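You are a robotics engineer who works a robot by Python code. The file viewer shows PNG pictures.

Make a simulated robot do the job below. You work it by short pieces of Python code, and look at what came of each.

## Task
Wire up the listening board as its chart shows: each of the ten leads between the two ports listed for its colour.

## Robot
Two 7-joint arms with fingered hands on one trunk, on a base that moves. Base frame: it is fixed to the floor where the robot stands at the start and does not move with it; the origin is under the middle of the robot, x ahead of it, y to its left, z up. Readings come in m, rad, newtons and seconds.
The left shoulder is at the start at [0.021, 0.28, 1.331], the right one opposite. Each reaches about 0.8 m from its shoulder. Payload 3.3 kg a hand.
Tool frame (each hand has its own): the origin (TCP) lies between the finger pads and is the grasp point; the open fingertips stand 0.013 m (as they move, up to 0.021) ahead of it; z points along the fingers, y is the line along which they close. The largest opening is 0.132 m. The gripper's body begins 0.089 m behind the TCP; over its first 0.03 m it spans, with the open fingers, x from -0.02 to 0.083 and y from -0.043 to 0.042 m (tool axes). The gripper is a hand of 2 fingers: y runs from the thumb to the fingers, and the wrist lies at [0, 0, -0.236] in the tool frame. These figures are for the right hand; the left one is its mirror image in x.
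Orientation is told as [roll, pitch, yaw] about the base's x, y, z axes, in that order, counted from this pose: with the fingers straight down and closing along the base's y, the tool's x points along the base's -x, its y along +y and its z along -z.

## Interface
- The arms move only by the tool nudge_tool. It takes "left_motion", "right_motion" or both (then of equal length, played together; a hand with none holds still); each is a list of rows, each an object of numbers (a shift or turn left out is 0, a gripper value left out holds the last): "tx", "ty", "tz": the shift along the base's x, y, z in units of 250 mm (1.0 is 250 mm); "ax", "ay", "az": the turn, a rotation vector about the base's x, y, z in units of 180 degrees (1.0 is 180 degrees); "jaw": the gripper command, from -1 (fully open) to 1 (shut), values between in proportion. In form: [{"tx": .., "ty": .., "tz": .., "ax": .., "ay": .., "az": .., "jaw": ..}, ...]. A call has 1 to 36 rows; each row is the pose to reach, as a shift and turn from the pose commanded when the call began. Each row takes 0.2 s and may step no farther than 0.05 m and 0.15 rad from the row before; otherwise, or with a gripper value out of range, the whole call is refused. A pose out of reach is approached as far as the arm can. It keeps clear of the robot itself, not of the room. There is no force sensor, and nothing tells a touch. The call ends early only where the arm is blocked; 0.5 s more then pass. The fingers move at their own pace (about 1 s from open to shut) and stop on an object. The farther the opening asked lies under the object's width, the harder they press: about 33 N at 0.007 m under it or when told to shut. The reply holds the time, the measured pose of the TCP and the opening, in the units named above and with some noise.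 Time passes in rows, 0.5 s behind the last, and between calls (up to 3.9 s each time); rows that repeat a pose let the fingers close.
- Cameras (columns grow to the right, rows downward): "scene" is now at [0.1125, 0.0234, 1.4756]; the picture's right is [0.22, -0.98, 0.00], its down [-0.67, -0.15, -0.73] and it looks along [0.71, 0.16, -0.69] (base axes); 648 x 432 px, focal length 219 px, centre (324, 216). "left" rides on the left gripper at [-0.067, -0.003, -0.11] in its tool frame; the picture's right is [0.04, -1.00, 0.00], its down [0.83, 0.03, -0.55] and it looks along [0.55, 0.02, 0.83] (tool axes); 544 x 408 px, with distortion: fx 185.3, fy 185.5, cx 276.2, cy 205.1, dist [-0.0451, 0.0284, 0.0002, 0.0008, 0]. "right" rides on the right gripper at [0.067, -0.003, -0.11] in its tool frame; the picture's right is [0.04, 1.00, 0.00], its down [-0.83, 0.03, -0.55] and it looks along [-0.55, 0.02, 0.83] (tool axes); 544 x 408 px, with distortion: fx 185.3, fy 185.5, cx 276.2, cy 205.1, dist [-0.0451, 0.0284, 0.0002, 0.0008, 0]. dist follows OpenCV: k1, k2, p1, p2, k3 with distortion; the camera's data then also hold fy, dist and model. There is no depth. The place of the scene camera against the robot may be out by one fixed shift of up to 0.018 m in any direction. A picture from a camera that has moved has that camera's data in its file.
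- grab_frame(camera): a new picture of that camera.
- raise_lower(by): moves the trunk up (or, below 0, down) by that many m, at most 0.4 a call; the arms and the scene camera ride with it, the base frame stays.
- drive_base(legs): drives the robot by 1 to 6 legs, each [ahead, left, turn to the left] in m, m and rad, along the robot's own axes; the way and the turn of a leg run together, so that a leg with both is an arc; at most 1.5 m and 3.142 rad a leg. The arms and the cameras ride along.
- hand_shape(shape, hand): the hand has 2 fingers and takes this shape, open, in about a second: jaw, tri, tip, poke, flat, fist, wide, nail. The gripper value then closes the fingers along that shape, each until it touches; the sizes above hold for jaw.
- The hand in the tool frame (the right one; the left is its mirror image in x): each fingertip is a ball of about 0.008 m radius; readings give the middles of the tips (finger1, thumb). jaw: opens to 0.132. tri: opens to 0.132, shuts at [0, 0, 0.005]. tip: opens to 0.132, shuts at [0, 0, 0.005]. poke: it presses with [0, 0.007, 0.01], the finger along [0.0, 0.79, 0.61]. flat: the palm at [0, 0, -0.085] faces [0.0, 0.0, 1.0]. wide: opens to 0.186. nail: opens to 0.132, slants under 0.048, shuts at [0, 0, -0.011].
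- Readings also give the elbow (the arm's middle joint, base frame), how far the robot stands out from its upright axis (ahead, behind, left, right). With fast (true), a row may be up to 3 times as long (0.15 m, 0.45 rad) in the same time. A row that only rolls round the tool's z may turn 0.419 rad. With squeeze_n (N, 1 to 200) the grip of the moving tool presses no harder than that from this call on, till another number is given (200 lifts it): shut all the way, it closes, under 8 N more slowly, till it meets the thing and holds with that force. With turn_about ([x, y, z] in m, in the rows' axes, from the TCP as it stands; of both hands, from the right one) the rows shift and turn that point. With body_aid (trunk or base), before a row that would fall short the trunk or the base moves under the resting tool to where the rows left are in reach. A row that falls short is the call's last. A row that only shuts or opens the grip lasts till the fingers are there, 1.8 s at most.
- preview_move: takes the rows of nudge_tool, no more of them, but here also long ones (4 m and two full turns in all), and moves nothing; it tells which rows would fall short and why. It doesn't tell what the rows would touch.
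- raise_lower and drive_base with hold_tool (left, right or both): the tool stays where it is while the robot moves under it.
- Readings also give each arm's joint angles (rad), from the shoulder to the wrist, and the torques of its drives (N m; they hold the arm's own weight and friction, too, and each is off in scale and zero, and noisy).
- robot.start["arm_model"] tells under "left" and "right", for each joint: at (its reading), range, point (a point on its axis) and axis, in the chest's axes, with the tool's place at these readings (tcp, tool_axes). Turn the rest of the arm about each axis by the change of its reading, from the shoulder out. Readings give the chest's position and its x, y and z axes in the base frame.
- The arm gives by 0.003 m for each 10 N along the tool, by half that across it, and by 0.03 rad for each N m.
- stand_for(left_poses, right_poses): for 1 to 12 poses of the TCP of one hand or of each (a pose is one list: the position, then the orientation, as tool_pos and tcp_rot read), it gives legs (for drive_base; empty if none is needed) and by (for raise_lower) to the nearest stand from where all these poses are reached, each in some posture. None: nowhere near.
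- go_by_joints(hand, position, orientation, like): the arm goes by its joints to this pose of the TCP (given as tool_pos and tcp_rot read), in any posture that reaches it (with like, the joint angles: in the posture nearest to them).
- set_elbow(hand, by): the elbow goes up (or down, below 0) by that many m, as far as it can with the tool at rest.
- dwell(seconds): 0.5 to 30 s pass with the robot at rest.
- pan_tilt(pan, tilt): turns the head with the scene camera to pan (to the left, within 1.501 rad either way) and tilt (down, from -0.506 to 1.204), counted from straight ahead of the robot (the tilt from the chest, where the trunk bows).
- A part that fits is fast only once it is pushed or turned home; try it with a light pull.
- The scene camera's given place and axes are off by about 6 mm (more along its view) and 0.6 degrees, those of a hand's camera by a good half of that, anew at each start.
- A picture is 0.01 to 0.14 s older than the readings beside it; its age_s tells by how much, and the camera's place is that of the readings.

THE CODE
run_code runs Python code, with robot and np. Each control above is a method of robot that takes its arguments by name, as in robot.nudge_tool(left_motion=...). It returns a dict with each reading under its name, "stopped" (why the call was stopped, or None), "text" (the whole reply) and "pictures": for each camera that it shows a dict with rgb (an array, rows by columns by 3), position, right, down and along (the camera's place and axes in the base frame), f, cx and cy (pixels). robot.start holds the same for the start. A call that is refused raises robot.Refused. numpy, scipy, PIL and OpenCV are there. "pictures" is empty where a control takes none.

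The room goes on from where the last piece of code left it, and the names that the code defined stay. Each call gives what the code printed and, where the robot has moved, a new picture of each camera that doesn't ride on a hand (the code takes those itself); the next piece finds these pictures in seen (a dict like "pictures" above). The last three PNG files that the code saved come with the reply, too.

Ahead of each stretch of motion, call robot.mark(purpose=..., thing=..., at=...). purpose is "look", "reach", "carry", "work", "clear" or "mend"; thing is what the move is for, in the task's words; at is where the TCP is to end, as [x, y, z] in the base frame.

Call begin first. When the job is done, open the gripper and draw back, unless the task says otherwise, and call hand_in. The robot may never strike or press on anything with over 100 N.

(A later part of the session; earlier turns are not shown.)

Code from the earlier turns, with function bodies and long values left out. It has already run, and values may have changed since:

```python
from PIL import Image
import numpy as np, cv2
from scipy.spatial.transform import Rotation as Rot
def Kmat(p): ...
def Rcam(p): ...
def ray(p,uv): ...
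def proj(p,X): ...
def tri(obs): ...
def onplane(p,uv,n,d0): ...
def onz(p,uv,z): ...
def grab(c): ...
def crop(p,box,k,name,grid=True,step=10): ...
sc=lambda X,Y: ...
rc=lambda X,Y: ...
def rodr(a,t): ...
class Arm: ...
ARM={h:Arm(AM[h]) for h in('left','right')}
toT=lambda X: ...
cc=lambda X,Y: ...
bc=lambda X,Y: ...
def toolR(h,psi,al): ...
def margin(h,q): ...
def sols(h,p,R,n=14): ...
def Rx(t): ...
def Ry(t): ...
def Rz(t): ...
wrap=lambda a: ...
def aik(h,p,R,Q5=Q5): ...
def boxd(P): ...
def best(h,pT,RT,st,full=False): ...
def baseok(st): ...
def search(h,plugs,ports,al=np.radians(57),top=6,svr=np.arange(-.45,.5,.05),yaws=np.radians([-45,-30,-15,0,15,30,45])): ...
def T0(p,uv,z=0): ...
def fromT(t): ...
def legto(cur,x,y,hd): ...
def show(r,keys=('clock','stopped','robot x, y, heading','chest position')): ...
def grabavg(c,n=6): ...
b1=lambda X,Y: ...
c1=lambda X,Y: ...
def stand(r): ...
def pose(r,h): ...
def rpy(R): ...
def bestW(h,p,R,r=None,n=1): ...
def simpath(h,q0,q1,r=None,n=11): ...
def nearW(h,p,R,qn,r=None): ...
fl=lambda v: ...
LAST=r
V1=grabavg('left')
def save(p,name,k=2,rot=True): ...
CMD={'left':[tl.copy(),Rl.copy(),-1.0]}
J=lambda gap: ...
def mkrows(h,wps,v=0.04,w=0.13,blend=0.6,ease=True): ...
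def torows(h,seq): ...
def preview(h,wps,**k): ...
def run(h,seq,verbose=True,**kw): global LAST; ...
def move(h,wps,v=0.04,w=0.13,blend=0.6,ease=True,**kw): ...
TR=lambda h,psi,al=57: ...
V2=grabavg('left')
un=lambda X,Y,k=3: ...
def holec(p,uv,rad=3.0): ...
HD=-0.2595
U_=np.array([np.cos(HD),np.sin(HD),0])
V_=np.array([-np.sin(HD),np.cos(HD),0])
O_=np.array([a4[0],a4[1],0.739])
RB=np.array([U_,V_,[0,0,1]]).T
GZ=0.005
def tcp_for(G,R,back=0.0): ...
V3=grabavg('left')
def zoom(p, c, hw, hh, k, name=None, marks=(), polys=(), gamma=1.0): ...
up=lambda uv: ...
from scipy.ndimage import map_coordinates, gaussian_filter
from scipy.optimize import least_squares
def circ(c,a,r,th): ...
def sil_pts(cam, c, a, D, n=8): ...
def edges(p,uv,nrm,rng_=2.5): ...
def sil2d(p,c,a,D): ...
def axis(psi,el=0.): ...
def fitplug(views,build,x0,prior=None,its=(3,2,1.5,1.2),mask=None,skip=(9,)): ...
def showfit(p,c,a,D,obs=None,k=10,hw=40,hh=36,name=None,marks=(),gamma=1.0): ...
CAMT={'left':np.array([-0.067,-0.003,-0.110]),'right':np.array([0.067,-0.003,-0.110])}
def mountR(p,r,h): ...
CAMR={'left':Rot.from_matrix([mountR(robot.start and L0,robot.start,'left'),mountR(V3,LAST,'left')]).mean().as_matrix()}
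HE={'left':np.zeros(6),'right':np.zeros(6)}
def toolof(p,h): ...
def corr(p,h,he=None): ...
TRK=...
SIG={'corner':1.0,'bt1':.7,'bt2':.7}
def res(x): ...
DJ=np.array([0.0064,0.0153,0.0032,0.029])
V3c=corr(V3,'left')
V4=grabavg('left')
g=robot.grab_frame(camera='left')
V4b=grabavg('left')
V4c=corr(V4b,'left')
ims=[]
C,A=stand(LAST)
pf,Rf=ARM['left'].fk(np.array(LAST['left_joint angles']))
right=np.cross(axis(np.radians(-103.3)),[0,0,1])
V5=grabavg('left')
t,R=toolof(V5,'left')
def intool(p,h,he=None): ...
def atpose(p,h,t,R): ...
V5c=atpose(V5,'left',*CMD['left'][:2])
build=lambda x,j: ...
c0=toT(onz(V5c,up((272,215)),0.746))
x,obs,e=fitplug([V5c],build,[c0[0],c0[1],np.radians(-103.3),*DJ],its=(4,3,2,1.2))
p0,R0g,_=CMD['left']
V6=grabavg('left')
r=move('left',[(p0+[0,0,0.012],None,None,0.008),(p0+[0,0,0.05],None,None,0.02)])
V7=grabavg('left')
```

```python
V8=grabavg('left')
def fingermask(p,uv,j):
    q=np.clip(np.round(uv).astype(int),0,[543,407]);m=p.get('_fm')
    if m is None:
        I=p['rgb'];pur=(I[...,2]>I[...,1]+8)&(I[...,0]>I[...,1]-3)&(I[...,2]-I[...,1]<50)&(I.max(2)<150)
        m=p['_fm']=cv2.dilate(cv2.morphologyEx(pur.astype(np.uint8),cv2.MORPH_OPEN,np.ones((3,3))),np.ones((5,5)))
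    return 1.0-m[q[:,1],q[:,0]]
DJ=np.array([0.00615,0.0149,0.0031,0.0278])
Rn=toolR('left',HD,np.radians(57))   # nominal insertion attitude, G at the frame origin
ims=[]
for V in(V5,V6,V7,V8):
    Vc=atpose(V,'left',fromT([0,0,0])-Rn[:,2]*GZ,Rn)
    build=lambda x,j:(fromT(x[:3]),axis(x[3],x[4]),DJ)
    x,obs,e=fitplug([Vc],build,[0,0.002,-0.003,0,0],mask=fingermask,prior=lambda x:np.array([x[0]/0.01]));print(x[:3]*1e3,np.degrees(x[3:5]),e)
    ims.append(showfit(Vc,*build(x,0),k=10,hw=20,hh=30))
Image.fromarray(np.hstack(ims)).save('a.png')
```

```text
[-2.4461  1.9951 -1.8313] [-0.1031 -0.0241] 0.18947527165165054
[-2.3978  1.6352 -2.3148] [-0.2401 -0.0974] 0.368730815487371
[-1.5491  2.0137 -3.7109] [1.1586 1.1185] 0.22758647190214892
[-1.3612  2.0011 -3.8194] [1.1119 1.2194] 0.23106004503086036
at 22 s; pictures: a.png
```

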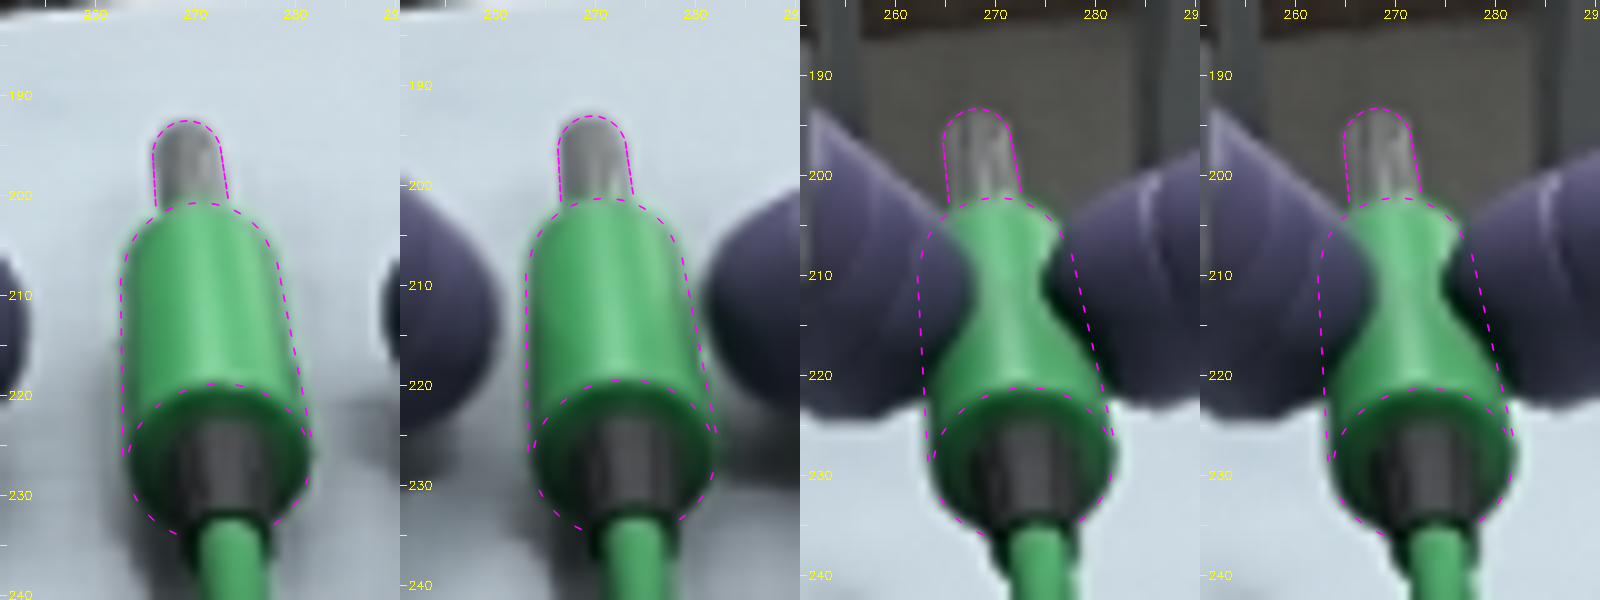

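```python
def plug_tool(x,h='left',al=57):
    # fit made with G at the origin and nominal attitude -> centre and axis in the tool frame
    Rn=toolR(h,HD,np.radians(al));t=fromT([0,0,0])-Rn[:,2]*GZ
    return Rn.T@(fromT(x[:3])-t),Rn.T@axis(x[3],x[4])
def align(h,cT,aT,al=57,dpsi=0.0):
    R=toolR(h,HD+dpsi,np.radians(al));a=R@aT;n=axis(dpsi);k=np.cross(a,n)
    return Rot.from_rotvec(k/max(np.linalg.norm(k),1e-9)*np.arcsin(np.linalg.norm(k))).as_matrix()@R
cT,aT=plug_tool(x);Ri=align('left',cT,aT,dpsi=0.005);print(cT,aT)
tipT=cT+aT*(DJ[1]+DJ[3])
port=np.array([0.0003,0.0855,0.1027])
pre=fromT(port+[-0.022,0,0])-Ri@tipT
wps=[(fromT((-0.085,-0.1,0.10)),TR('left',-55),None),(pre,Ri,None)]
print(preview('left',wps+[(pre+0.05*U_,None,None)])['text'])
r=move('left',wps,v=0.035,w=0.12)
V9=grabavg('left');save(V9,'a.png',3)
t,R=toolof(V9,'left');print('cam-derived minus cmd',RB.T@(t-CMD['left'][0])*1e3,Rot.from_matrix(R@CMD['left'][1].T).as_rotvec())
```

```text
[-0.0032 -0.002   0.0075] [ 0.8499 -0.0194  0.5266]
every row is in reach
left fingertips at the last pose, as now bent (base frame): [[0.933, 0.208, 0.846], [0.939, 0.228, 0.846]]
t=26.3 rows=17 T=[-0.0663  0.0833  0.1106] err(mm)=[-0.7  0.  -0.1] rot=[-0.001  0.001 -0.003] gap=0.0002 q=[0.632, 1.89, -1.232, 2.051, -0.543, -0.447, 0.806]
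cam-derived minus cmd [ 0.04   -0.1134  0.2276] [-0.0023  0.0027 -0.0037]
at 26 s; pictures: scene, a.png
```

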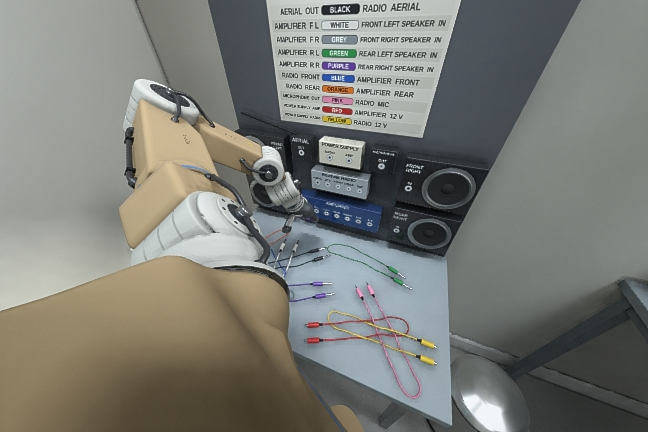

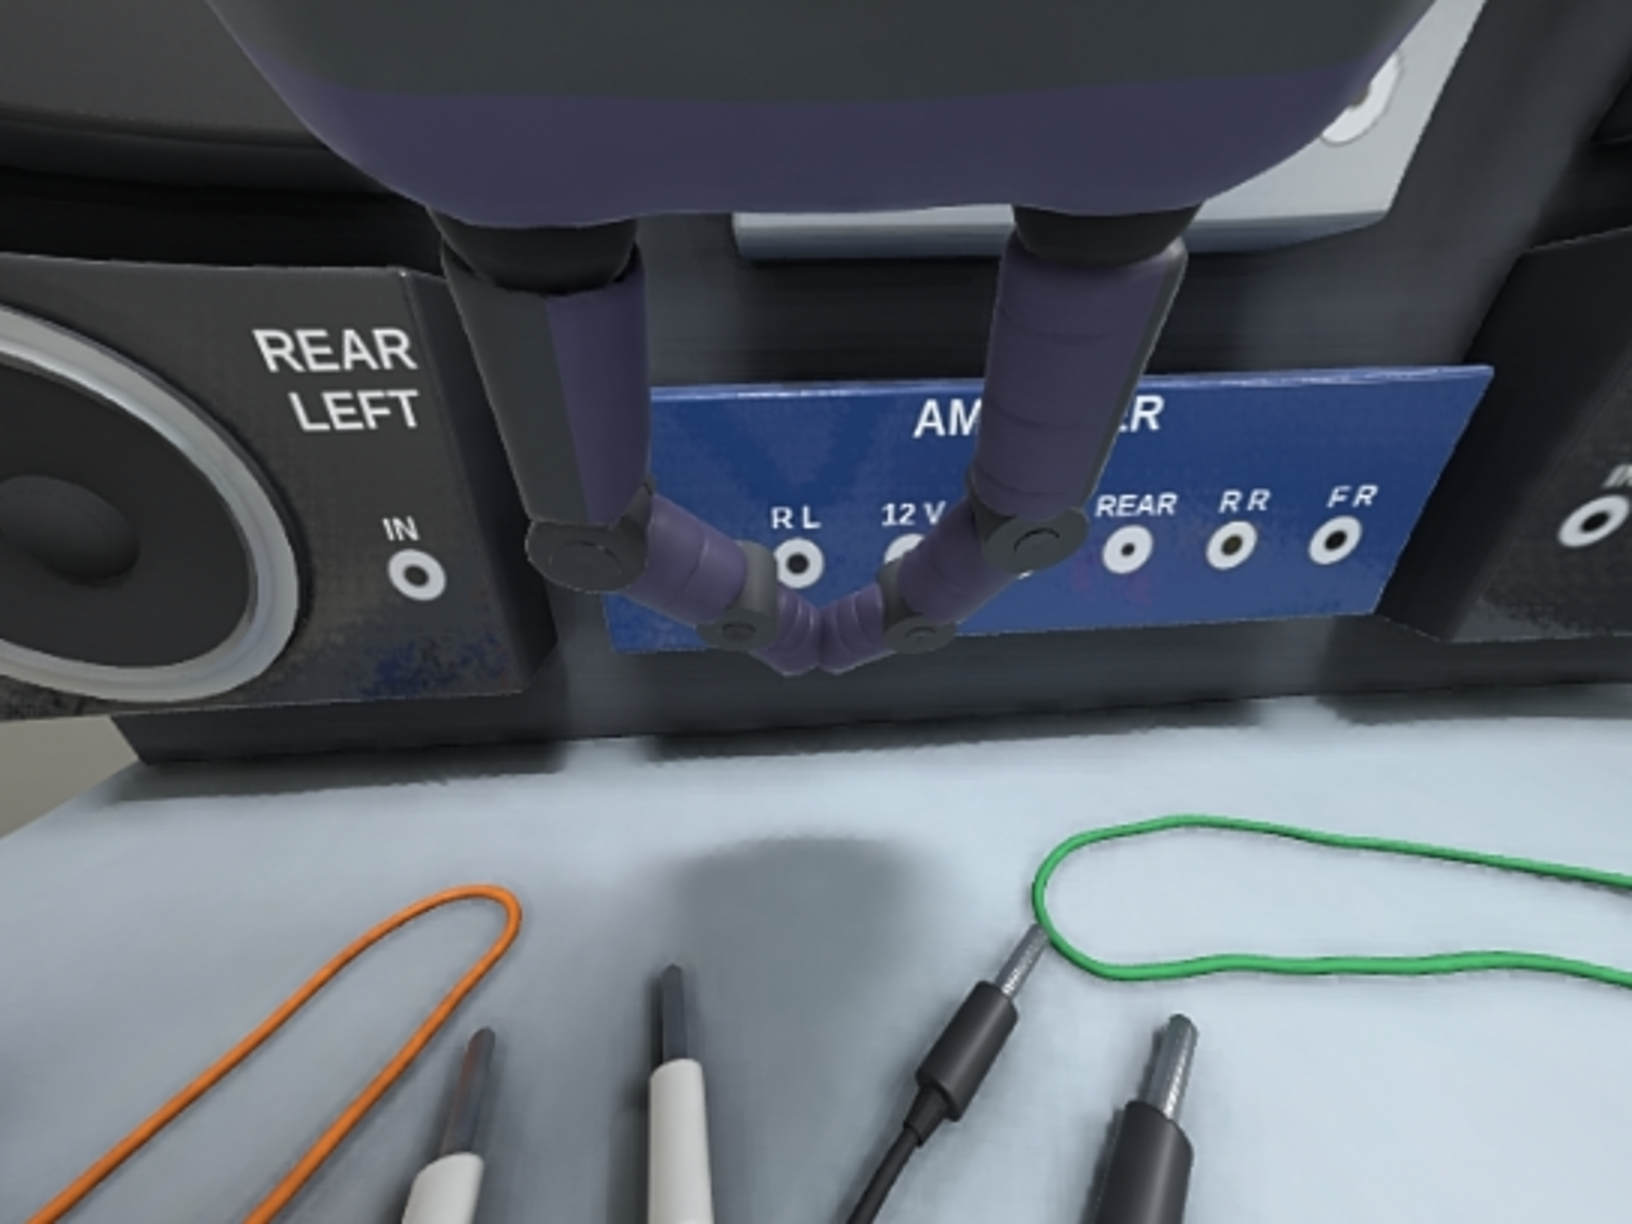

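```python
S2=grabavg('scene');crop(S2,(310,230,430,310),9,'b.png')
robot.mark(purpose='mend',thing='green lead',at=fl(fromT((-0.085,-0.25,0.01))))
r=robot.hand_shape(shape='nail',hand='left');LAST=r;CMD['left'][2]=-1.0
print(r['left_fingertips'],r['left_finger_gap'],r['left_shape'])
V10=grabavg('left');save(V10,'a.png',3)
```

```text
[[-0.0006, 0.0665, 0.008], [-0.0003, -0.0715, 0.0055]] 0.1224 nail
at 27 s; pictures: scene, b.png, a.png
```

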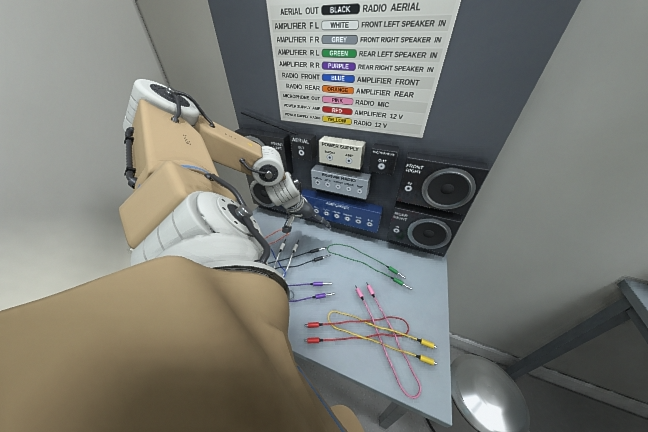

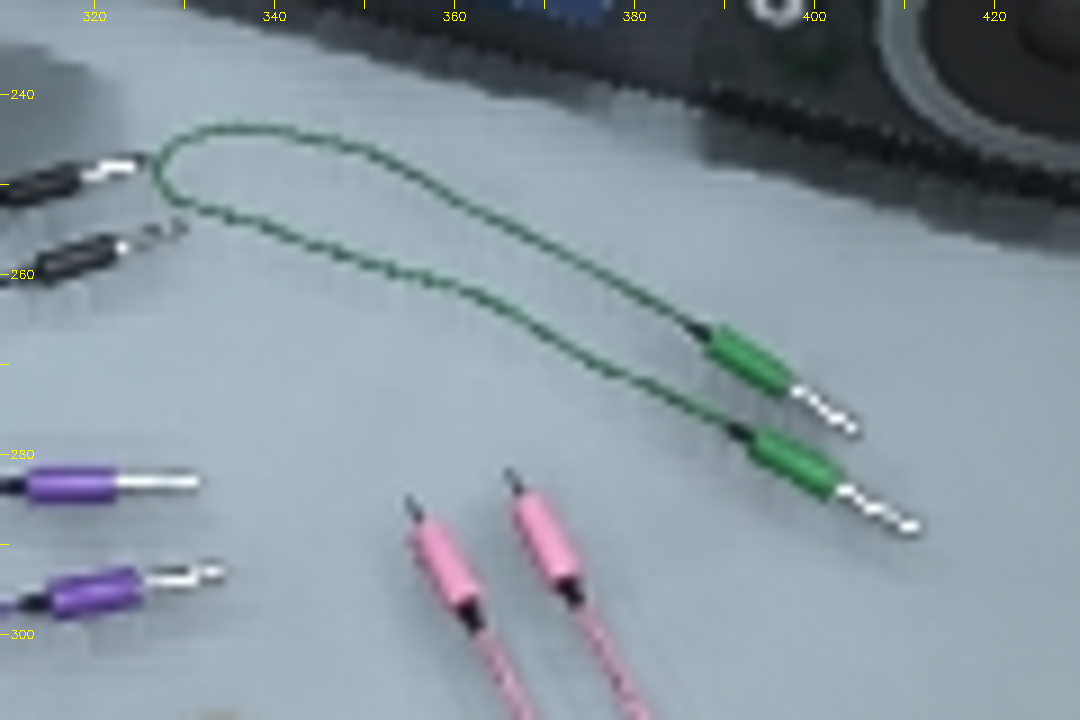

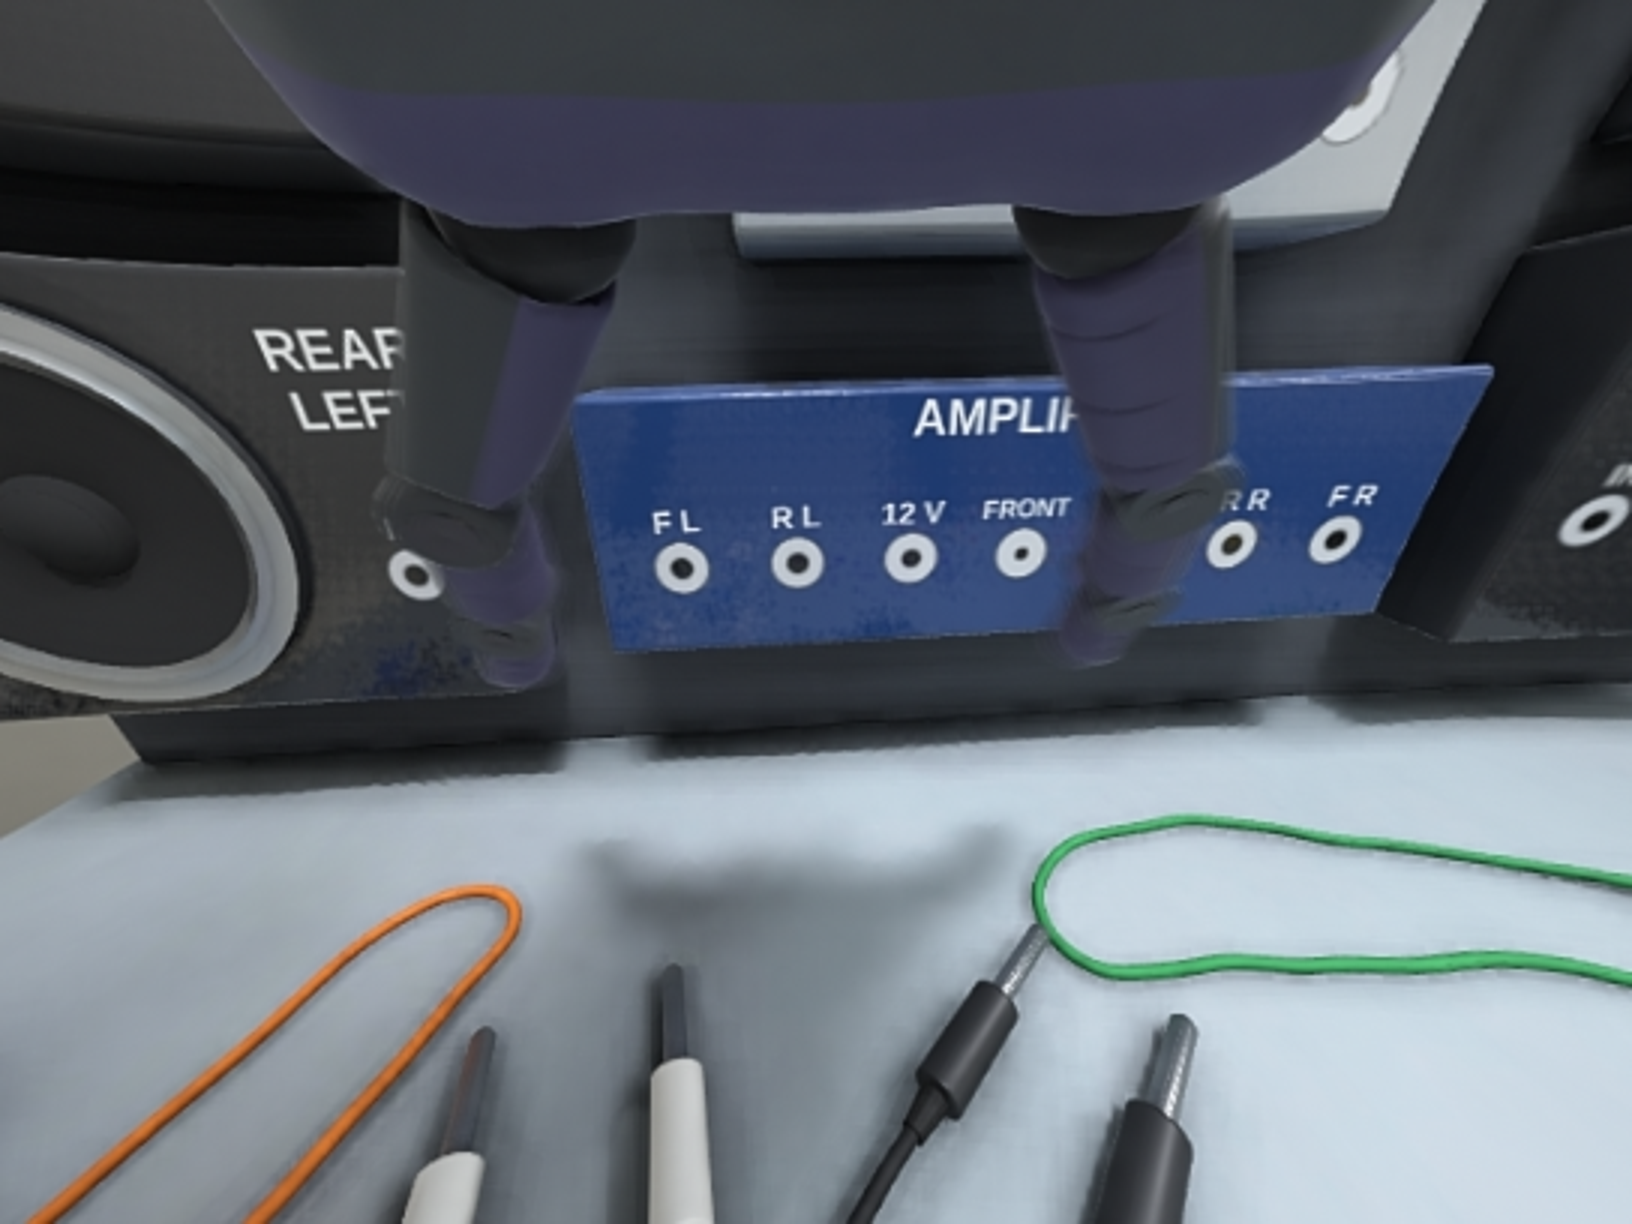

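```python
def meanpose(a,b):
    return (a[0]+b[0])/2,Rot.from_matrix([a[1],b[1]]).mean().as_matrix()
def snap(h,n=5):
    p=grabavg(h,n);p['hand']=h;p['tool']=meanpose(pose(LAST,h),toolof(p,h));p['cmd']=(CMD[h][0].copy(),CMD[h][1].copy());return p
def cam(p,he=None,dp=None):
    h=p['hand'];t,R=p['tool']
    if dp is None: dp=p.get('dp',np.zeros(6))
    t=t+dp[:3];R=Rot.from_rotvec(dp[3:]).as_matrix()@R
    q=intool(p,h,he);q['position']=t+R@q['position']
    for k in('right','down','along'):q[k]=R@q[k]
    return q
for V in(V1,V2,V3,V4,V5,V6,V7,V9,V10): V['hand']='left';V['tool']=toolof(V,'left')
V1['tool']=((V1['tool'][0]+np.array([0.8533,0.2775,0.8284]))/2,V1['tool'][1])
Uo=np.array([np.cos(-.235),np.sin(-.235),0]);Vo=np.array([-np.sin(-.235),np.cos(-.235),0])
V2['tool']=((V2['tool'][0]+np.array([0.5245,0.233,0.70])+0.331*Uo-0.1101*Vo+[0,0,0.1204])/2,V2['tool'][1])
for V,t in((V3,(-0.0817,-0.2696,0.0452)),(V4,(-0.0865,-0.2787,0.0201)),(V5,(-0.0883,-0.2777,0.0144)),(V9,(-0.0663,0.0833,0.1106))): V['tool']=((V['tool'][0]+fromT(t))/2,V['tool'][1])
V10['tool']=meanpose(pose(LAST,'left'),V10['tool']);V9['tool']=V10['tool']=meanpose(V9['tool'],V10['tool'])
def ringfit(pc,X,Ro=0.009,rh=None,its=(4,2,1.2),mask=None,free=True,show=False):
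    # fits the ring's middle in the face plane; returns pixel of the middle, radius, rms, share of edge found
    th=np.linspace(0,2*np.pi,40,endpoint=False);e=np.c_[0*th,np.cos(th),np.sin(th)]@RB.T;x=np.array([0,0,Ro])
    cen=lambda x:X+x[0]*V_+np.array([0,0,x[1]])
    for rg in its:
        uv=proj(pc,cen(x)+x[2]*e);t=np.roll(uv,-1,0)-np.roll(uv,1,0);n=np.c_[t[:,1],-t[:,0]];n/=np.linalg.norm(n,axis=1)[:,None]
        n*=np.sign(((uv-uv.mean(0))*n).sum(1))[:,None]
        s,g=edges(pc,uv,n,rg);q=uv+s[:,None]*n
        sm=lambda w:np.stack([map_coordinates(pc['rgb'][...,c],[w[:,1],w[:,0]],order=1,mode='nearest') for c in range(3)],-1)
        ins=sm(q-1.6*n);w=np.clip(g/30,0,1)*(ins.min(1)>0.8*np.percentile(ins.min(1),75))
        if mask:w=w*mask(pc,q+1.0*n,0)
        f=lambda x:np.r_[w*((proj(pc,cen(x)+x[2]*e)-q)*n).sum(1)/0.2,(x[2]-Ro)/(0.002 if free else 0.00015)]
        so=least_squares(f,x,loss='cauchy',x_scale=1e-3);x=so.x
    good=(np.abs(so.fun[:-1])<2.5)&(w>0.3)
    return proj(pc,cen(x)),x[2],np.sqrt(np.mean(so.fun[:-1][good]**2))*.2,good.mean(),cen(x)
PORT={f'a{i+1}':np.array([0.001,0.0055+0.04*(3-i),0.103]) for i in range(7)};PORT['RR']=np.array([0.002,-0.203,0.106]);PORT['RL']=np.array([0,0.213,0.106])
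OBS=[]
def addports(V,keys,**k):
    pc=cam(V)
    for key in keys:
        uv,ro,e,fr,X=ringfit(pc,fromT(PORT[key]),**k);print(key,up(uv).round(2),round(ro*1e3,2),round(e,2),fr,(toT(X)-PORT[key])*1e3)
        if fr>0.45:OBS.append((V,key,uv,0.15 if fr>0.8 else 0.3))
for V,keys in((V1,['a1','a2','a3','a4','a7','RR']),(V2,['a3','a4','a6','a7','RR']),(V9,['RL','a2','a5','a6','a7','RR']),(V10,['a1','a2','a3','a4'])):addports(V,keys);print()
```

```text
a1 [251.97 164.97] 9.12 0.07 1.0 [-0.      0.4558 -1.4481]
a2 [284.19 163.03] 8.99 0.1 1.0 [-0.      0.1856 -1.0608]
a3 [314.58 161.41] 9.1 0.07 1.0 [-0.      0.2187 -0.8296]
a4 [343.23 159.83] 8.97 0.09 1.0 [-0.      0.4349 -0.4714]
a7 [420.37 155.77] 8.88 0.12 0.775 [-0.      2.2075  0.2604]
RR [474.41 150.77] 8.91 0.06 1.0 [ 0.      1.9537 -0.1243]

a3 [ 27.08 182.35] 9.07 0.19 0.85 [-0.     -0.2528 -0.6337]
a4 [101.72 175.74] 8.98 0.17 0.975 [-0.     -0.3829 -0.3254]
a6 [203.22 164.87] 8.84 0.1 0.55 [-0.     -0.0959  0.3578]
a7 [241.87 160.87] 8.87 0.08 1.0 [-0.      0.7448  0.5852]
RR [310.07 152.28] 8.92 0.06 1.0 [0.     0.8329 0.2254]

RL [138.59 191.3 ] 9.16 0.08 1.0 [ 0.      4.5786 -2.6094]
a2 [265.45 187.37] 8.91 0.13 0.85 [-0.      1.3637 -0.7681]
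a5 [375.39 182.75] 8.89 0.06 1.0 [-0.      2.5024  0.2836]
a6 [409.99 181.27] 8.84 0.1 1.0 [0.     3.4031 0.6617]
a7 [444.47 179.66] 8.81 0.09 1.0 [-0.      4.5708  1.1113]
RR [530.58 173.45] 8.84 0.13 1.0 [0.     5.1867 0.6266]

a1 [226.88 189.01] 9.06 0.09 1.0 [-0.      1.5697 -1.0609]
a2 [265.44 187.21] 8.95 0.11 1.0 [ 0.     1.365 -0.594]
a3 [303.16 185.64] 9.04 0.09 1.0 [-0.      1.5474 -0.2917]
a4 [339.84 184.03] 8.88 0.09 1.0 [-0.      1.9552  0.1503]
at 27 s; pictures: none, as the robot has not moved
```

```python
V10['same']=V9
PTS={k:v for k,v in TRK.items() if k in('g1r','g1t','g2r','bt1','bt2','corner')}
PTS['bt1']=PTS['bt1']+[(V9,un(1038,935))];PTS['bt2']=PTS['bt2']+[(V9,un(1182,1029))]
PTS['wt1']=[(V1,un(632,884)),(V9,un(484,1040))];PTS['wt2']=[(V1,un(784,830)),(V9,un(672,976))]
TIPOBS=[(V3,np.array([0,0,0.0045]),up((271.15,212.15)))]
SIG.update({'wt1':.7,'wt2':.7})
BD=dict(u=0.001,v=0.0055,h=0.103,yaw=0.0,pitch=0.04)
def bundle(verbose=True):
    views=[];
    for V in [o[0] for o in OBS]+[o[0] for t in PTS.values() for o in t]:
        V=V.get('same',V)
        if not any(V is W for W in views):views.append(V)
    vi=lambda V:[i for i,W in enumerate(views) if W is V.get('same',V)][0]
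    keys=sorted({o[1] for o in OBS});pn=list(PTS);nv=len(views)
    oi=[(vi(o[0]),keys.index(o[1])) for o in OBS];byv=[[j for j,o in enumerate(oi) if o[0]==i] for i in range(nv)]
    UV=np.array([o[2] for o in OBS]);SG=np.array([o[3] for o in OBS]);KI=np.array([o[1] for o in oi])
    def unpack(x):
        return {'left':x[:6],'right':x[6:12]},x[12:17],x[17:17+6*nv].reshape(-1,6),x[17+6*nv:17+6*nv+3*len(keys)].reshape(-1,3),x[17+6*nv+3*len(keys):].reshape(-1,3)
    def res(x):
        he,b,dp,P,Q=unpack(x);o=[]
        for h in he:o+=[he[h][:3]/0.002,he[h][3:]/0.004]
        o+=[(dp[:,:3]/0.0005).ravel(),(dp[:,3:]/0.0015).ravel()]
        cs=[cam(V,he[V['hand']],dp[i]) for i,V in enumerate(views)];W=O_+P@RB.T
        for i in range(nv):
            if byv[i]:j=byv[i];o.append(((proj(cs[i],W[KI[j]])-UV[j])/SG[j,None]).ravel())
        for k,p in zip(keys,P):
            du=p[0]-(b[0]-b[3]*p[1])
            if k[0]=='a' and k[1:].isdigit():o.append(np.array([du,p[1]-(b[1]+b[4]*(4-int(k[1]))),p[2]-b[2]])/0.0001)
            else:o.append(np.array([du/DUS.get(k,0.002)]))
        if 'RL' in keys and 'RR' in keys:
            L,R_=P[keys.index('RL')],P[keys.index('RR')];o.append(np.array([L[2]-R_[2],(L[1]+R_[1])/2-b[1],L[0]+b[3]*L[1]-R_[0]-b[3]*R_[1]])/0.0003)
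        for n,X in zip(pn,Q):
            for V,uv in PTS[n]:o.append((proj(cs[vi(V)],X)-uv)/SIG.get(n,0.4))
        z=dict(zip(pn,Q[:,2]));o.append(np.array([z['g1r']-z[k] for k in('g1t','g2r','bt1','bt2','wt1','wt2')])/0.0005)
        for V,X,uv in TIPOBS:o.append((proj(intool(V,V['hand'],he[V['hand']]),X)-uv)/1.0)
        return np.concatenate(o)
    x0=np.r_[HE['left'],HE['right'],list(BD.values()),np.concatenate([V.get('dp',np.zeros(6)) for V in views]),np.concatenate([PORT[k] for k in keys]),np.concatenate([tri([(cam(V),uv) for V,uv in PTS[n]])[0] for n in pn])]
    s=least_squares(res,x0,x_scale=1e-3,loss='soft_l1',f_scale=2,max_nfev=15);sd=np.sqrt(np.diag(np.linalg.inv(s.jac.T@s.jac)))
    he,b,dp,P,Q=unpack(s.x);she,sb,sdp,sP,sQ=unpack(sd)
    for h in he:HE[h]=he[h].copy()
    for k,v in zip(list(BD),b):BD[k]=v
    for V,d in zip(views,dp):V['dp']=d.copy()
    for k,p in zip(keys,P):PORT[k]=p.copy()
    print('cost',round(s.cost,1),'n',len(s.fun)-len(s.x),'max',np.abs(s.fun).max().round(1))
    for h in he:print(h,he[h]*1e3,she[h]*1e3)
    print('board',b*1e3,sb*1e3)
    if verbose:
        print('dp',(dp*1e3).round(1))
        for k,p,q in zip(keys,P,sP):print(k,(p*1e3).round(1),(q*1e3).round(1))
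        for k,p,q in zip(pn,Q,sQ):print(k,(toT(p)*1e3).round(1),(q*1e3).round(1))
        print('tip res',s.fun[-2*len(TIPOBS):])
DUS={}
bundle();V10['dp']=V9['dp']
```

```text
cost 18.8 n 58 max 2.9
left [-1.2862 -2.7339 -1.9035  6.9176 -0.4652  0.5725] [0.7594 0.6459 0.9609 1.9578 3.0723 2.5749]
right [-0. -0.  0.  0.  0.  0.] [2. 2. 2. 4. 4. 4.]
board [ -0.3003   4.9239 103.0274  11.4358  39.966 ] [1.1281 0.8332 0.9723 3.4212 0.1552]
dp [[ 1.2 -0.   0.6  0.1 -0.6  0.6]
 [-0.4  0.8 -0.6  1.   0.1 -0.1]
 [-0.5 -0.3  0.1 -0.3  0.1 -0.1]
 [ 0.2 -0.3  0.   0.   0.  -0.1]]
RL [ -2.6 214.7 104.9] [1.7 1.2 1. ]
RR [   2.2 -205.   105.1] [1.3 1.4 1. ]
a1 [ -1.7 124.8 103. ] [1.3 0.9 1. ]
a2 [ -1.3  84.8 103. ] [1.2 0.9 1. ]
a3 [ -0.8  44.9 103. ] [1.2 0.8 1. ]
a4 [ -0.3   4.9 103.1] [1.1 0.8 1. ]
a5 [  0.1 -35.  103. ] [1.1 0.9 1. ]
a6 [  0.6 -75.  103. ] [1.1 0.9 1. ]
a7 [   1. -115.  103.] [1.1 1.  1. ]
g1r [ -85.9 -268.     6.4] [0.8 1.1 1. ]
g1t [ -99.  -323.     6.5] [1.  1.4 1.1]
g2r [-123.  -258.8    6.8] [0.8 0.9 1.1]
bt1 [-75.3  15.8   6.2] [1.  0.8 1.1]
bt2 [-103.1  -10.3    6.3] [0.8 0.7 1.1]
corner [  46.9 -383.1    2. ] [2.2 8.9 3.4]
wt1 [-94.  176.1   4.9] [1.4 1.  1.4]
wt2 [-81.2 127.9   6.3] [1.2 0.9 1.1]
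tip res [-0.6631  0.2205]
at 27 s; pictures: none, as the robot has not moved
```

```python
Rg=TR('left',10,57);G=np.array([-0.120,0.121,0.010])
robot.mark(purpose='reach',thing='white lead',at=fl(tcp_for(G,Rg)))
r=move('left',[(tcp_for(G+[0,0,0.045],Rg,0.01),Rg,J(0.024)),(tcp_for(G,Rg,0.025),Rg,None)],v=0.025)
print(r['left_fingertips'])
V11=snap('left');save(V11,'a.png',3);zoom(V11,(272,210),75,50,9,'b.png');
```

```text
t=29.3 rows=7 T=[-0.1373  0.1184  0.0355] err(mm)=[-1.2  0.2  0.3] rot=[ 0.001  0.002 -0.001] gap=0.0421 q=[0.508, 1.796, -1.595, 2.121, -0.077, -0.759, 0.817]
[[-0.0004, 0.0223, -0.011], [0.0, -0.0287, -0.0109]]
at 29 s; pictures: scene, a.png, b.png
```

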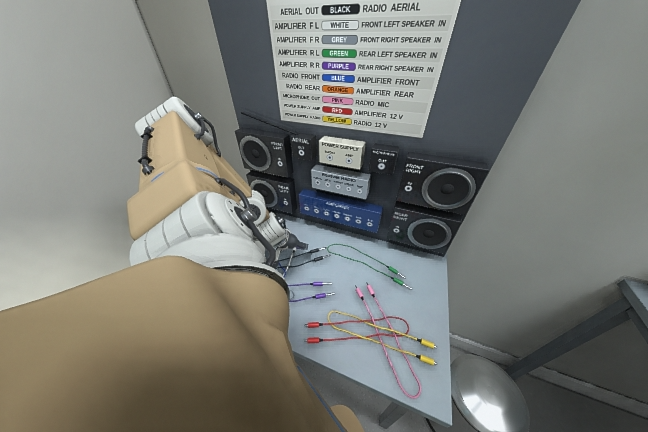

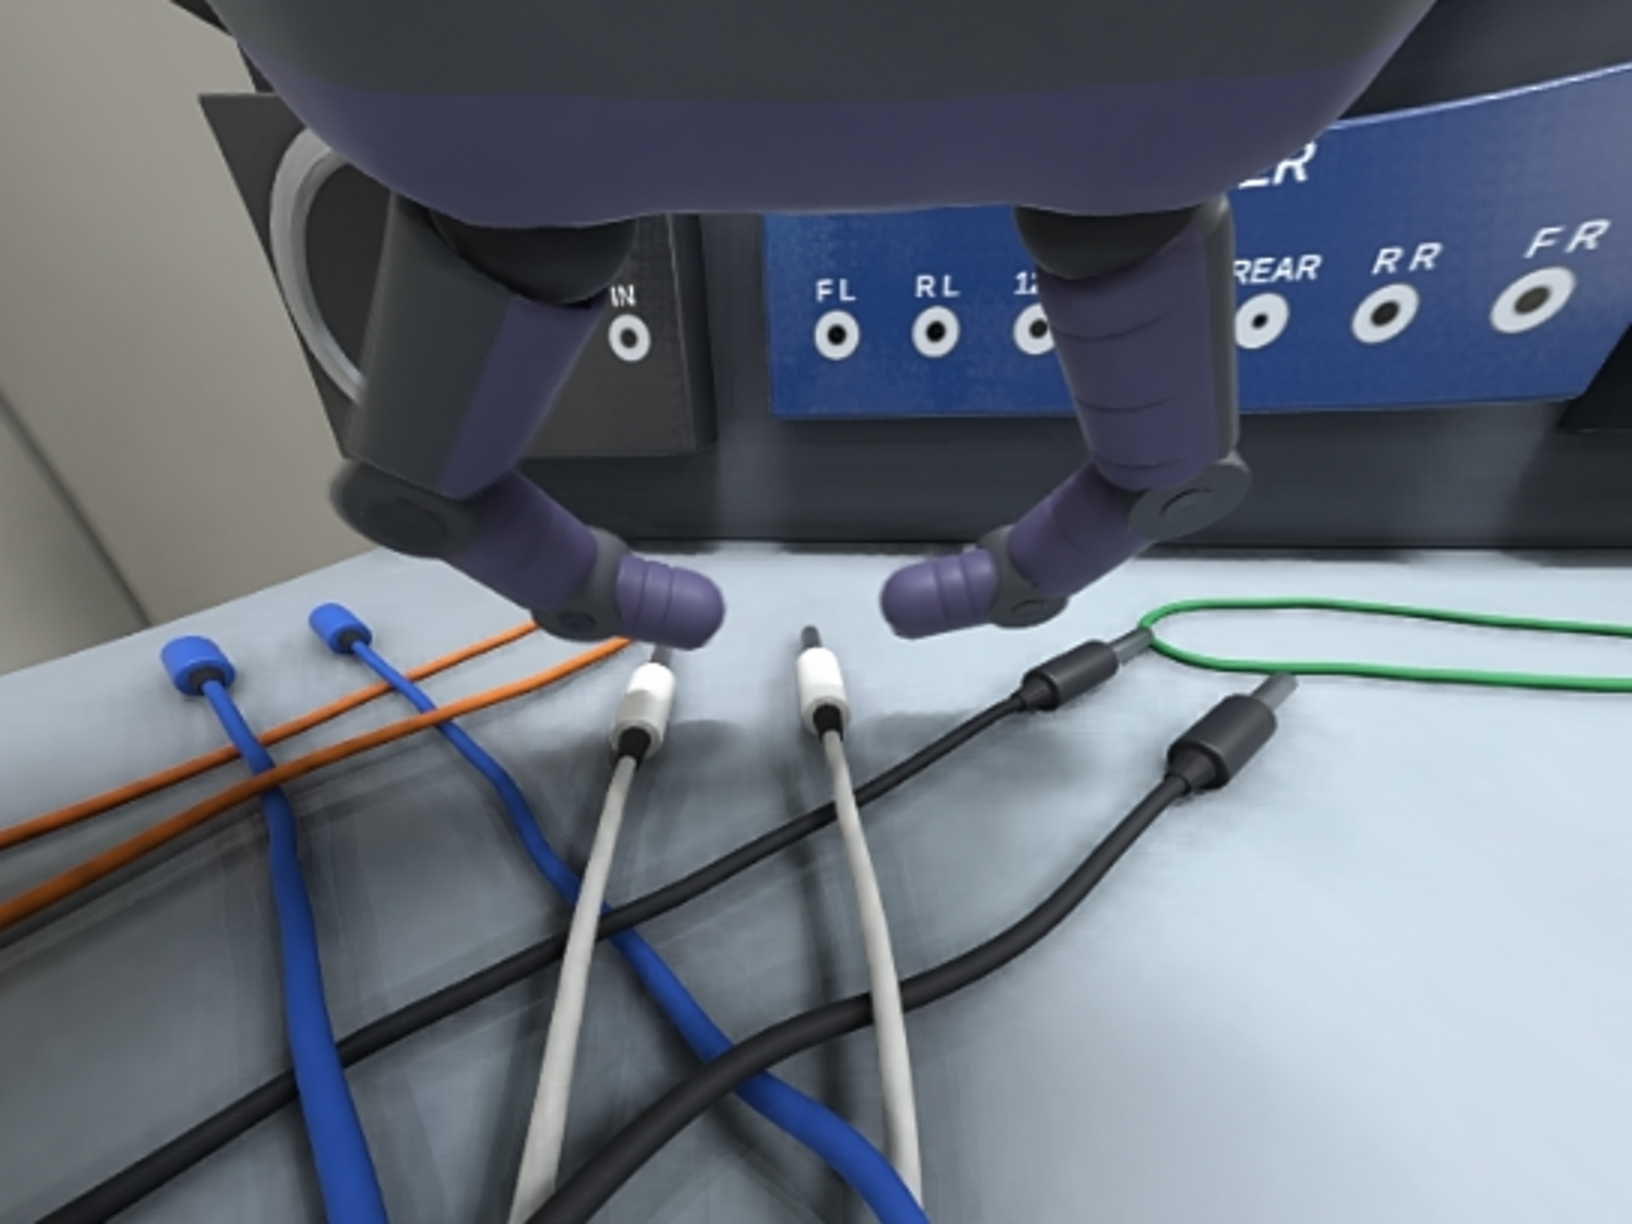

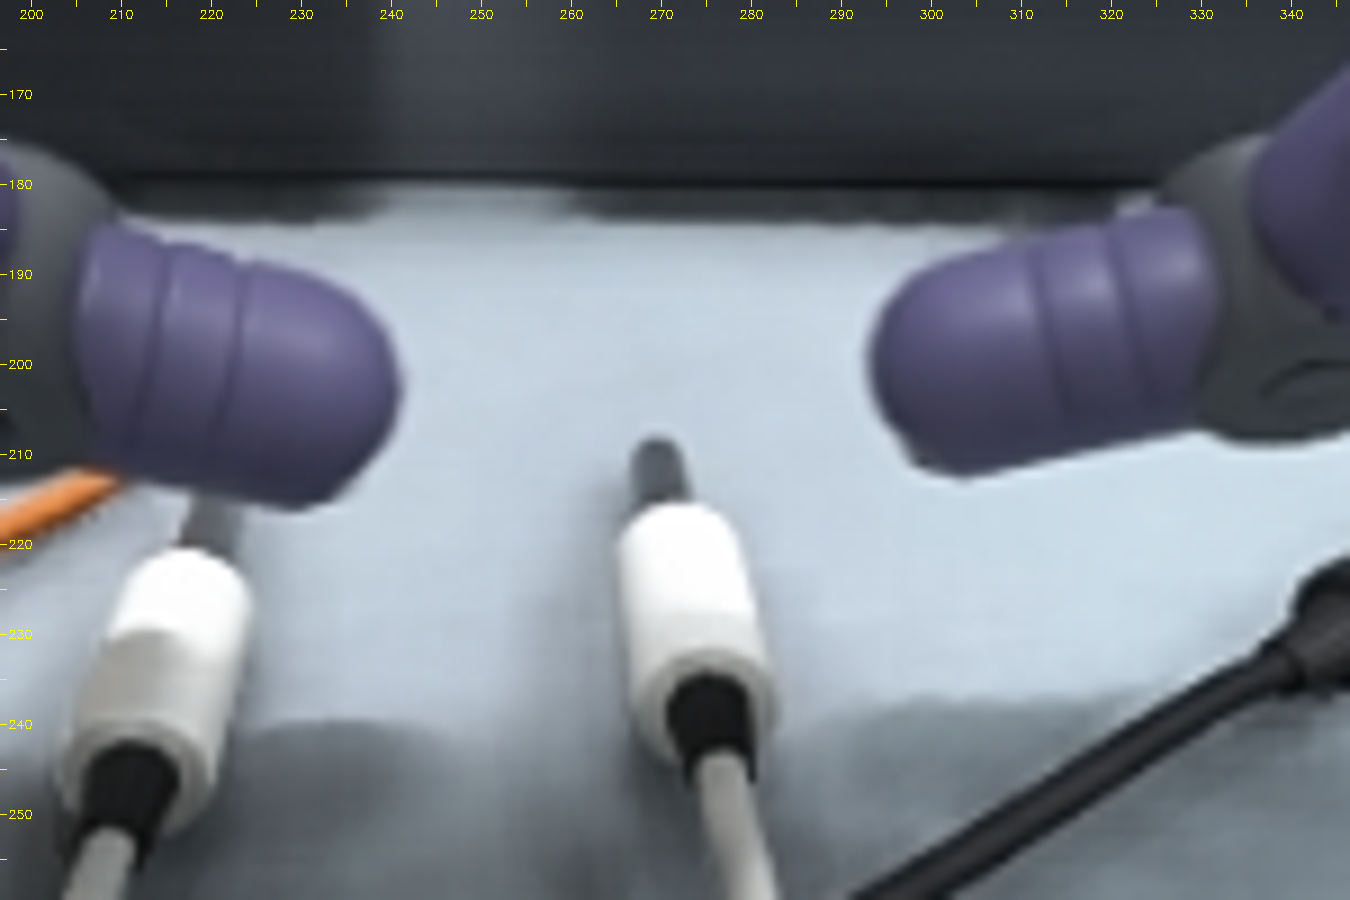

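```python
addports(V11,['RL','a1','a2','a6','a7'])
bundle(False);V10['dp']=V9['dp']
def findplug(V,uv,psi,D,hgt=None,free=False,its=(4,2.5,1.5,1.2),name=None,mask=None,**k):
    pc=cam(V);hgt=TAB+D[0] if hgt is None else hgt;c0=toT(onz(pc,up(uv),O_[2]+hgt))
    build=(lambda x,j:(fromT([x[0],x[1],hgt]),axis(x[2]),x[3:7])) if free else (lambda x,j:(fromT([x[0],x[1],hgt]),axis(x[2]),D))
    x,obs,e=fitplug([pc],build,[c0[0],c0[1],np.radians(psi)]+(list(D) if free else []),its=its,mask=mask)
    print('plug',x[:2].round(4),'psi',np.degrees(x[2]).round(1),(x[3:]*1e3).round(2),'rms',round(e,2))
    im=showfit(pc,*build(x,0),name=name,**k)
    return np.array([x[0],x[1],hgt]),np.degrees(x[2]),im
TAB=0.0005
c,ps,im=findplug(V11,(273.7,229.5),10,DJ,free=True,name='a.png')
GN=-0.011
def tcp_for(G,R,back=0.0,gz=None): return fromT(G)-R[:,2]*((GZ if gz is None else gz)+back)
```

```text
RL [209.29 112.25] 9.12 0.08 1.0 [0.     0.0246 0.5022]
a1 [278.4 111.3] 9.02 0.08 1.0 [ 0.     -0.1511  0.2742]
a2 [311.35 110.22] 9.06 0.08 1.0 [ 0.     -0.2223  0.282 ]
a6 [460.96 104.24] 9.01 0.07 1.0 [ 0.     -0.7569  0.3734]
a7 [509.81  99.8 ] 8.98 0.11 1.0 [ 0.     -0.8579  0.4374]
cost 16.6 n 68 max 2.1
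left [-1.4279 -2.4491 -2.289   8.3257 -1.198  -1.3886] [0.7082 0.6141 0.9481 1.7685 2.6371 2.4214]
right [ 0. -0.  0. -0.  0.  0.] [2. 2. 2. 4. 4. 4.]
board [ -1.0456   5.1986 103.175   14.0992  39.9258] [1.1084 0.8154 0.9439 3.3177 0.1434]
plug [-0.1199  0.1193] psi 13.2 [ 5.97 15.94  3.02 22.61] rms 0.37
at 29 s; pictures: a.png
```

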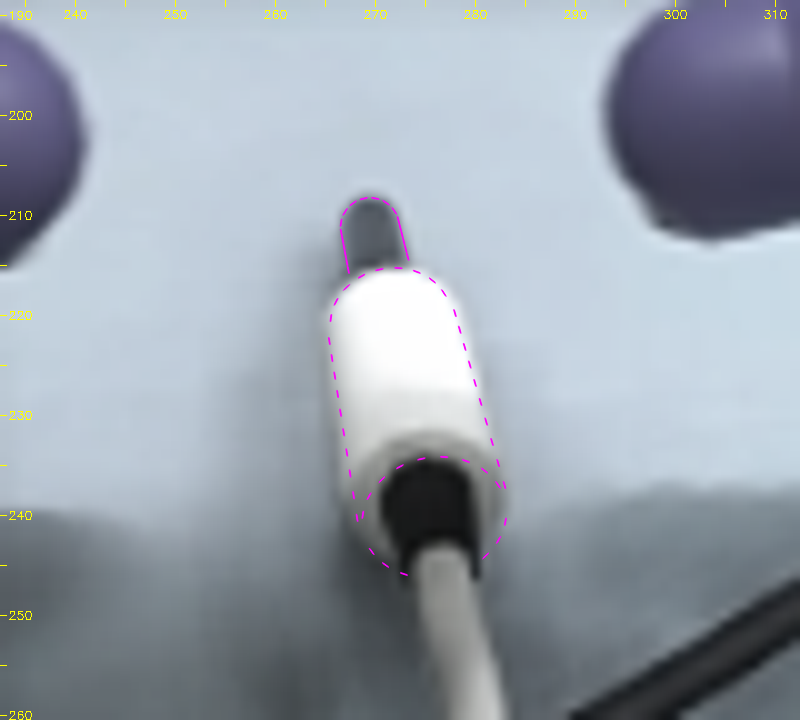

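```python
_sil_pts=sil_pts
REL=[0.0041,0.0029,0.008]
def sil_pts(camp,c,a,D,n=8):
    P,N,tag=_sil_pts(camp,c,a,D[:4],n);r0,r1,Lr=(D[4:7] if len(D)>4 else REL);hb=D[1]
    w=camp-c;wa=w@a;wp=w-wa*a;d=np.linalg.norm(wp);e=wp/d;f=np.cross(a,e);P2=[];N2=[];t2=[]
    for th in np.linspace(-1.3,1.3,9):
        nn=np.cos(th)*e+np.sin(th)*f;P2.append(c-hb*a+r0*nn);N2.append(nn);t2.append(6 if wa<-hb else 9)
    # cone sides
    apex=-hb-r0*Lr/(r0-r1);k=(r0-r1)/Lr;ca=np.clip(k*(wa-apex)/d,-.95,.95);sa=np.sqrt(1-ca*ca)
    for sg in(1,-1):
        nn=ca*e+sg*sa*f
        for s in(0.15,0.5,0.85):P2.append(c-(hb+s*Lr)*a+(r0+(r1-r0)*s)*nn);N2.append(nn);t2.append(7)
    for th in(-.4,0,.4):
        nn=np.cos(th)*e+np.sin(th)*f;P2.append(c-(hb+Lr)*a+0.0021*nn);N2.append(nn);t2.append(8)
    return np.r_[P,P2],np.r_[N,N2],np.r_[tag,t2]
def sil2d(p,c,a,D):
    P,N,tag=sil_pts(p['position'],c,a,D);uv=proj(p,P)
    v=P-p['position'];v/=np.linalg.norm(v,axis=1)[:,None]
    rad=(P-c)-((P-c)@a)[:,None]*a;tan=np.cross(a,rad);tan[(tag==0)|(tag==3)|(tag==9)]=a
    m=tag==7;tan[m]=a+0.15*N[m]
    m=tag==4;tan[m]=np.cross(v[m],N[m]);tan/=np.linalg.norm(tan,axis=1)[:,None]
    t2=proj(p,P+1e-4*tan)-uv;n2=np.c_[-t2[:,1],t2[:,0]];n2/=np.linalg.norm(n2,axis=1)[:,None]+1e-12
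    return uv,n2,tag
ims=[]
for V,uv in((V3,(276.8,241.5)),(V4,(275.3,221)),(V5,(271.3,216))):
    pc=cam(V);c0=toT(onz(pc,up(uv),O_[2]+0.0065));build=lambda x,j:(fromT([x[0],x[1],0.0065]),axis(x[2]),x[3:10])
    x,obs,e=fitplug([pc],build,[c0[0],c0[1],np.radians(-103),*DJ,*REL],its=(2,1.5,1.2));print(x[:2],np.degrees(x[2]).round(1),(x[3:]*1e3).round(2),round(e,2))
    ims.append(showfit(pc,*build(x,0),hw=18,hh=30))
def resth(el,D): return TAB+D[0]*np.cos(el)+D[1]*abs(np.sin(el))
def findplug(V,uv,psi,D,free=False,its=(3,2,1.5,1.2),name=None,mask=None,skip=(9,),el0=0,hw=24,hh=30,k=10,gamma=1.0,dh=0):
    pc=cam(V);c0=toT(onz(pc,up(uv),O_[2]+TAB+D[0]+dh))
    build=lambda x,j:(fromT([x[0],x[1],resth(x[3],D)+dh]),axis(x[2],x[3]),x[4:8] if free else D)
    x,obs,e=fitplug([pc],build,[c0[0],c0[1],np.radians(psi),np.radians(el0)]+(list(D) if free else []),its=its,mask=mask,skip=skip,prior=lambda x:np.array([x[3]/0.05]))
    print('plug',x[:2].round(4),'psi,el',np.degrees(x[2:4]).round(1),(x[4:]*1e3).round(2),'rms',round(e,2))
    im=showfit(pc,*build(x,0),name=name,hw=hw,hh=hh,k=k,gamma=gamma)
    return np.array([x[0],x[1],resth(x[3],D)+dh]),np.degrees(x[2]),np.degrees(x[3]),im
c,ps,el,im=findplug(V11,(273.7,229.5),10,np.array([0.0063,0.0152,0.0032,0.0285]),skip=(9,5),el0=-3,its=(2,1.5,1.2))
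Image.fromarray(np.hstack(ims+[im])).save('a.png')
```

```text
[-0.0894 -0.2829] -103.3 [ 6.52 15.63  3.44 29.08  6.55  1.15 10.06] 0.3
[-0.0893 -0.2826] -103.3 [ 6.47 15.7   3.25 28.7   6.33 -1.24 34.79] 0.27
[-0.0887 -0.2807] -103.2 [ 6.4  15.49  3.15 28.57  6.32  7.3  -1.63] 0.23
plug [-0.1213  0.1192] psi,el [12.3 -3.5] [] rms 0.36
at 29 s; pictures: a.png
```

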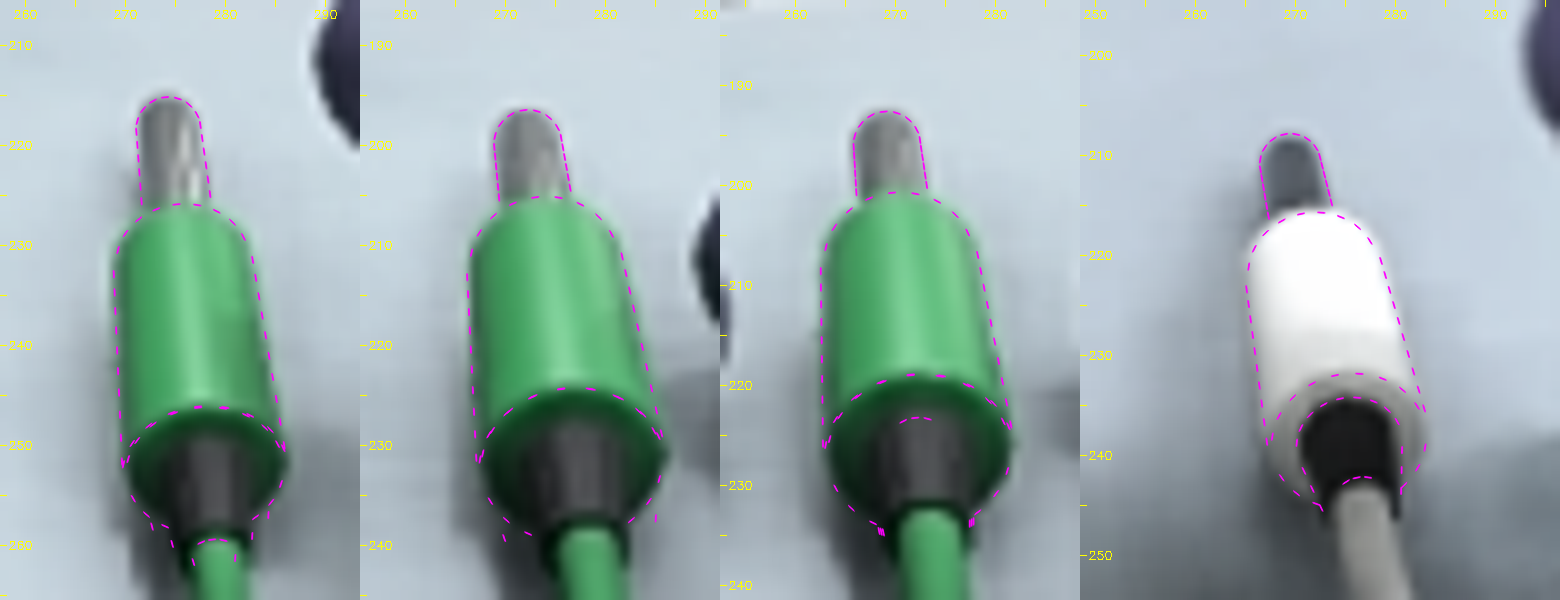

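```python
DJ=np.array([0.00645,0.0156,0.0032,0.029]);REL[2]=0.009
Rg=TR('left',11.5,60);G=np.array([-0.1213,0.1195,0.0125])
r=move('left',[(tcp_for(G+[0,0,0.012],Rg,gz=GN),Rg,None,0.012),(tcp_for(G,Rg,gz=GN),Rg,None,0.008)])
print(r['left_fingertips'],r['left_joint torques'])
V12=snap('left');zoom(V12,(272,205),75,45,9,'b.png');
```

```text
t=31.1 rows=6 T=[-0.1138  0.1185  0.0043] err(mm)=[ 2.1 -2.1  1.3] rot=[ 0.003  0.002 -0.004] gap=0.0233 q=[0.529, 1.688, -1.536, 1.941, -0.229, -0.656, 0.902]
[[0.0004, 0.0197, -0.0109], [0.0002, -0.0198, -0.0119]] [1.47, 9.56, 1.71, 0.55, -0.16, -0.15, 0.17]
at 31 s; pictures: scene, b.png
```

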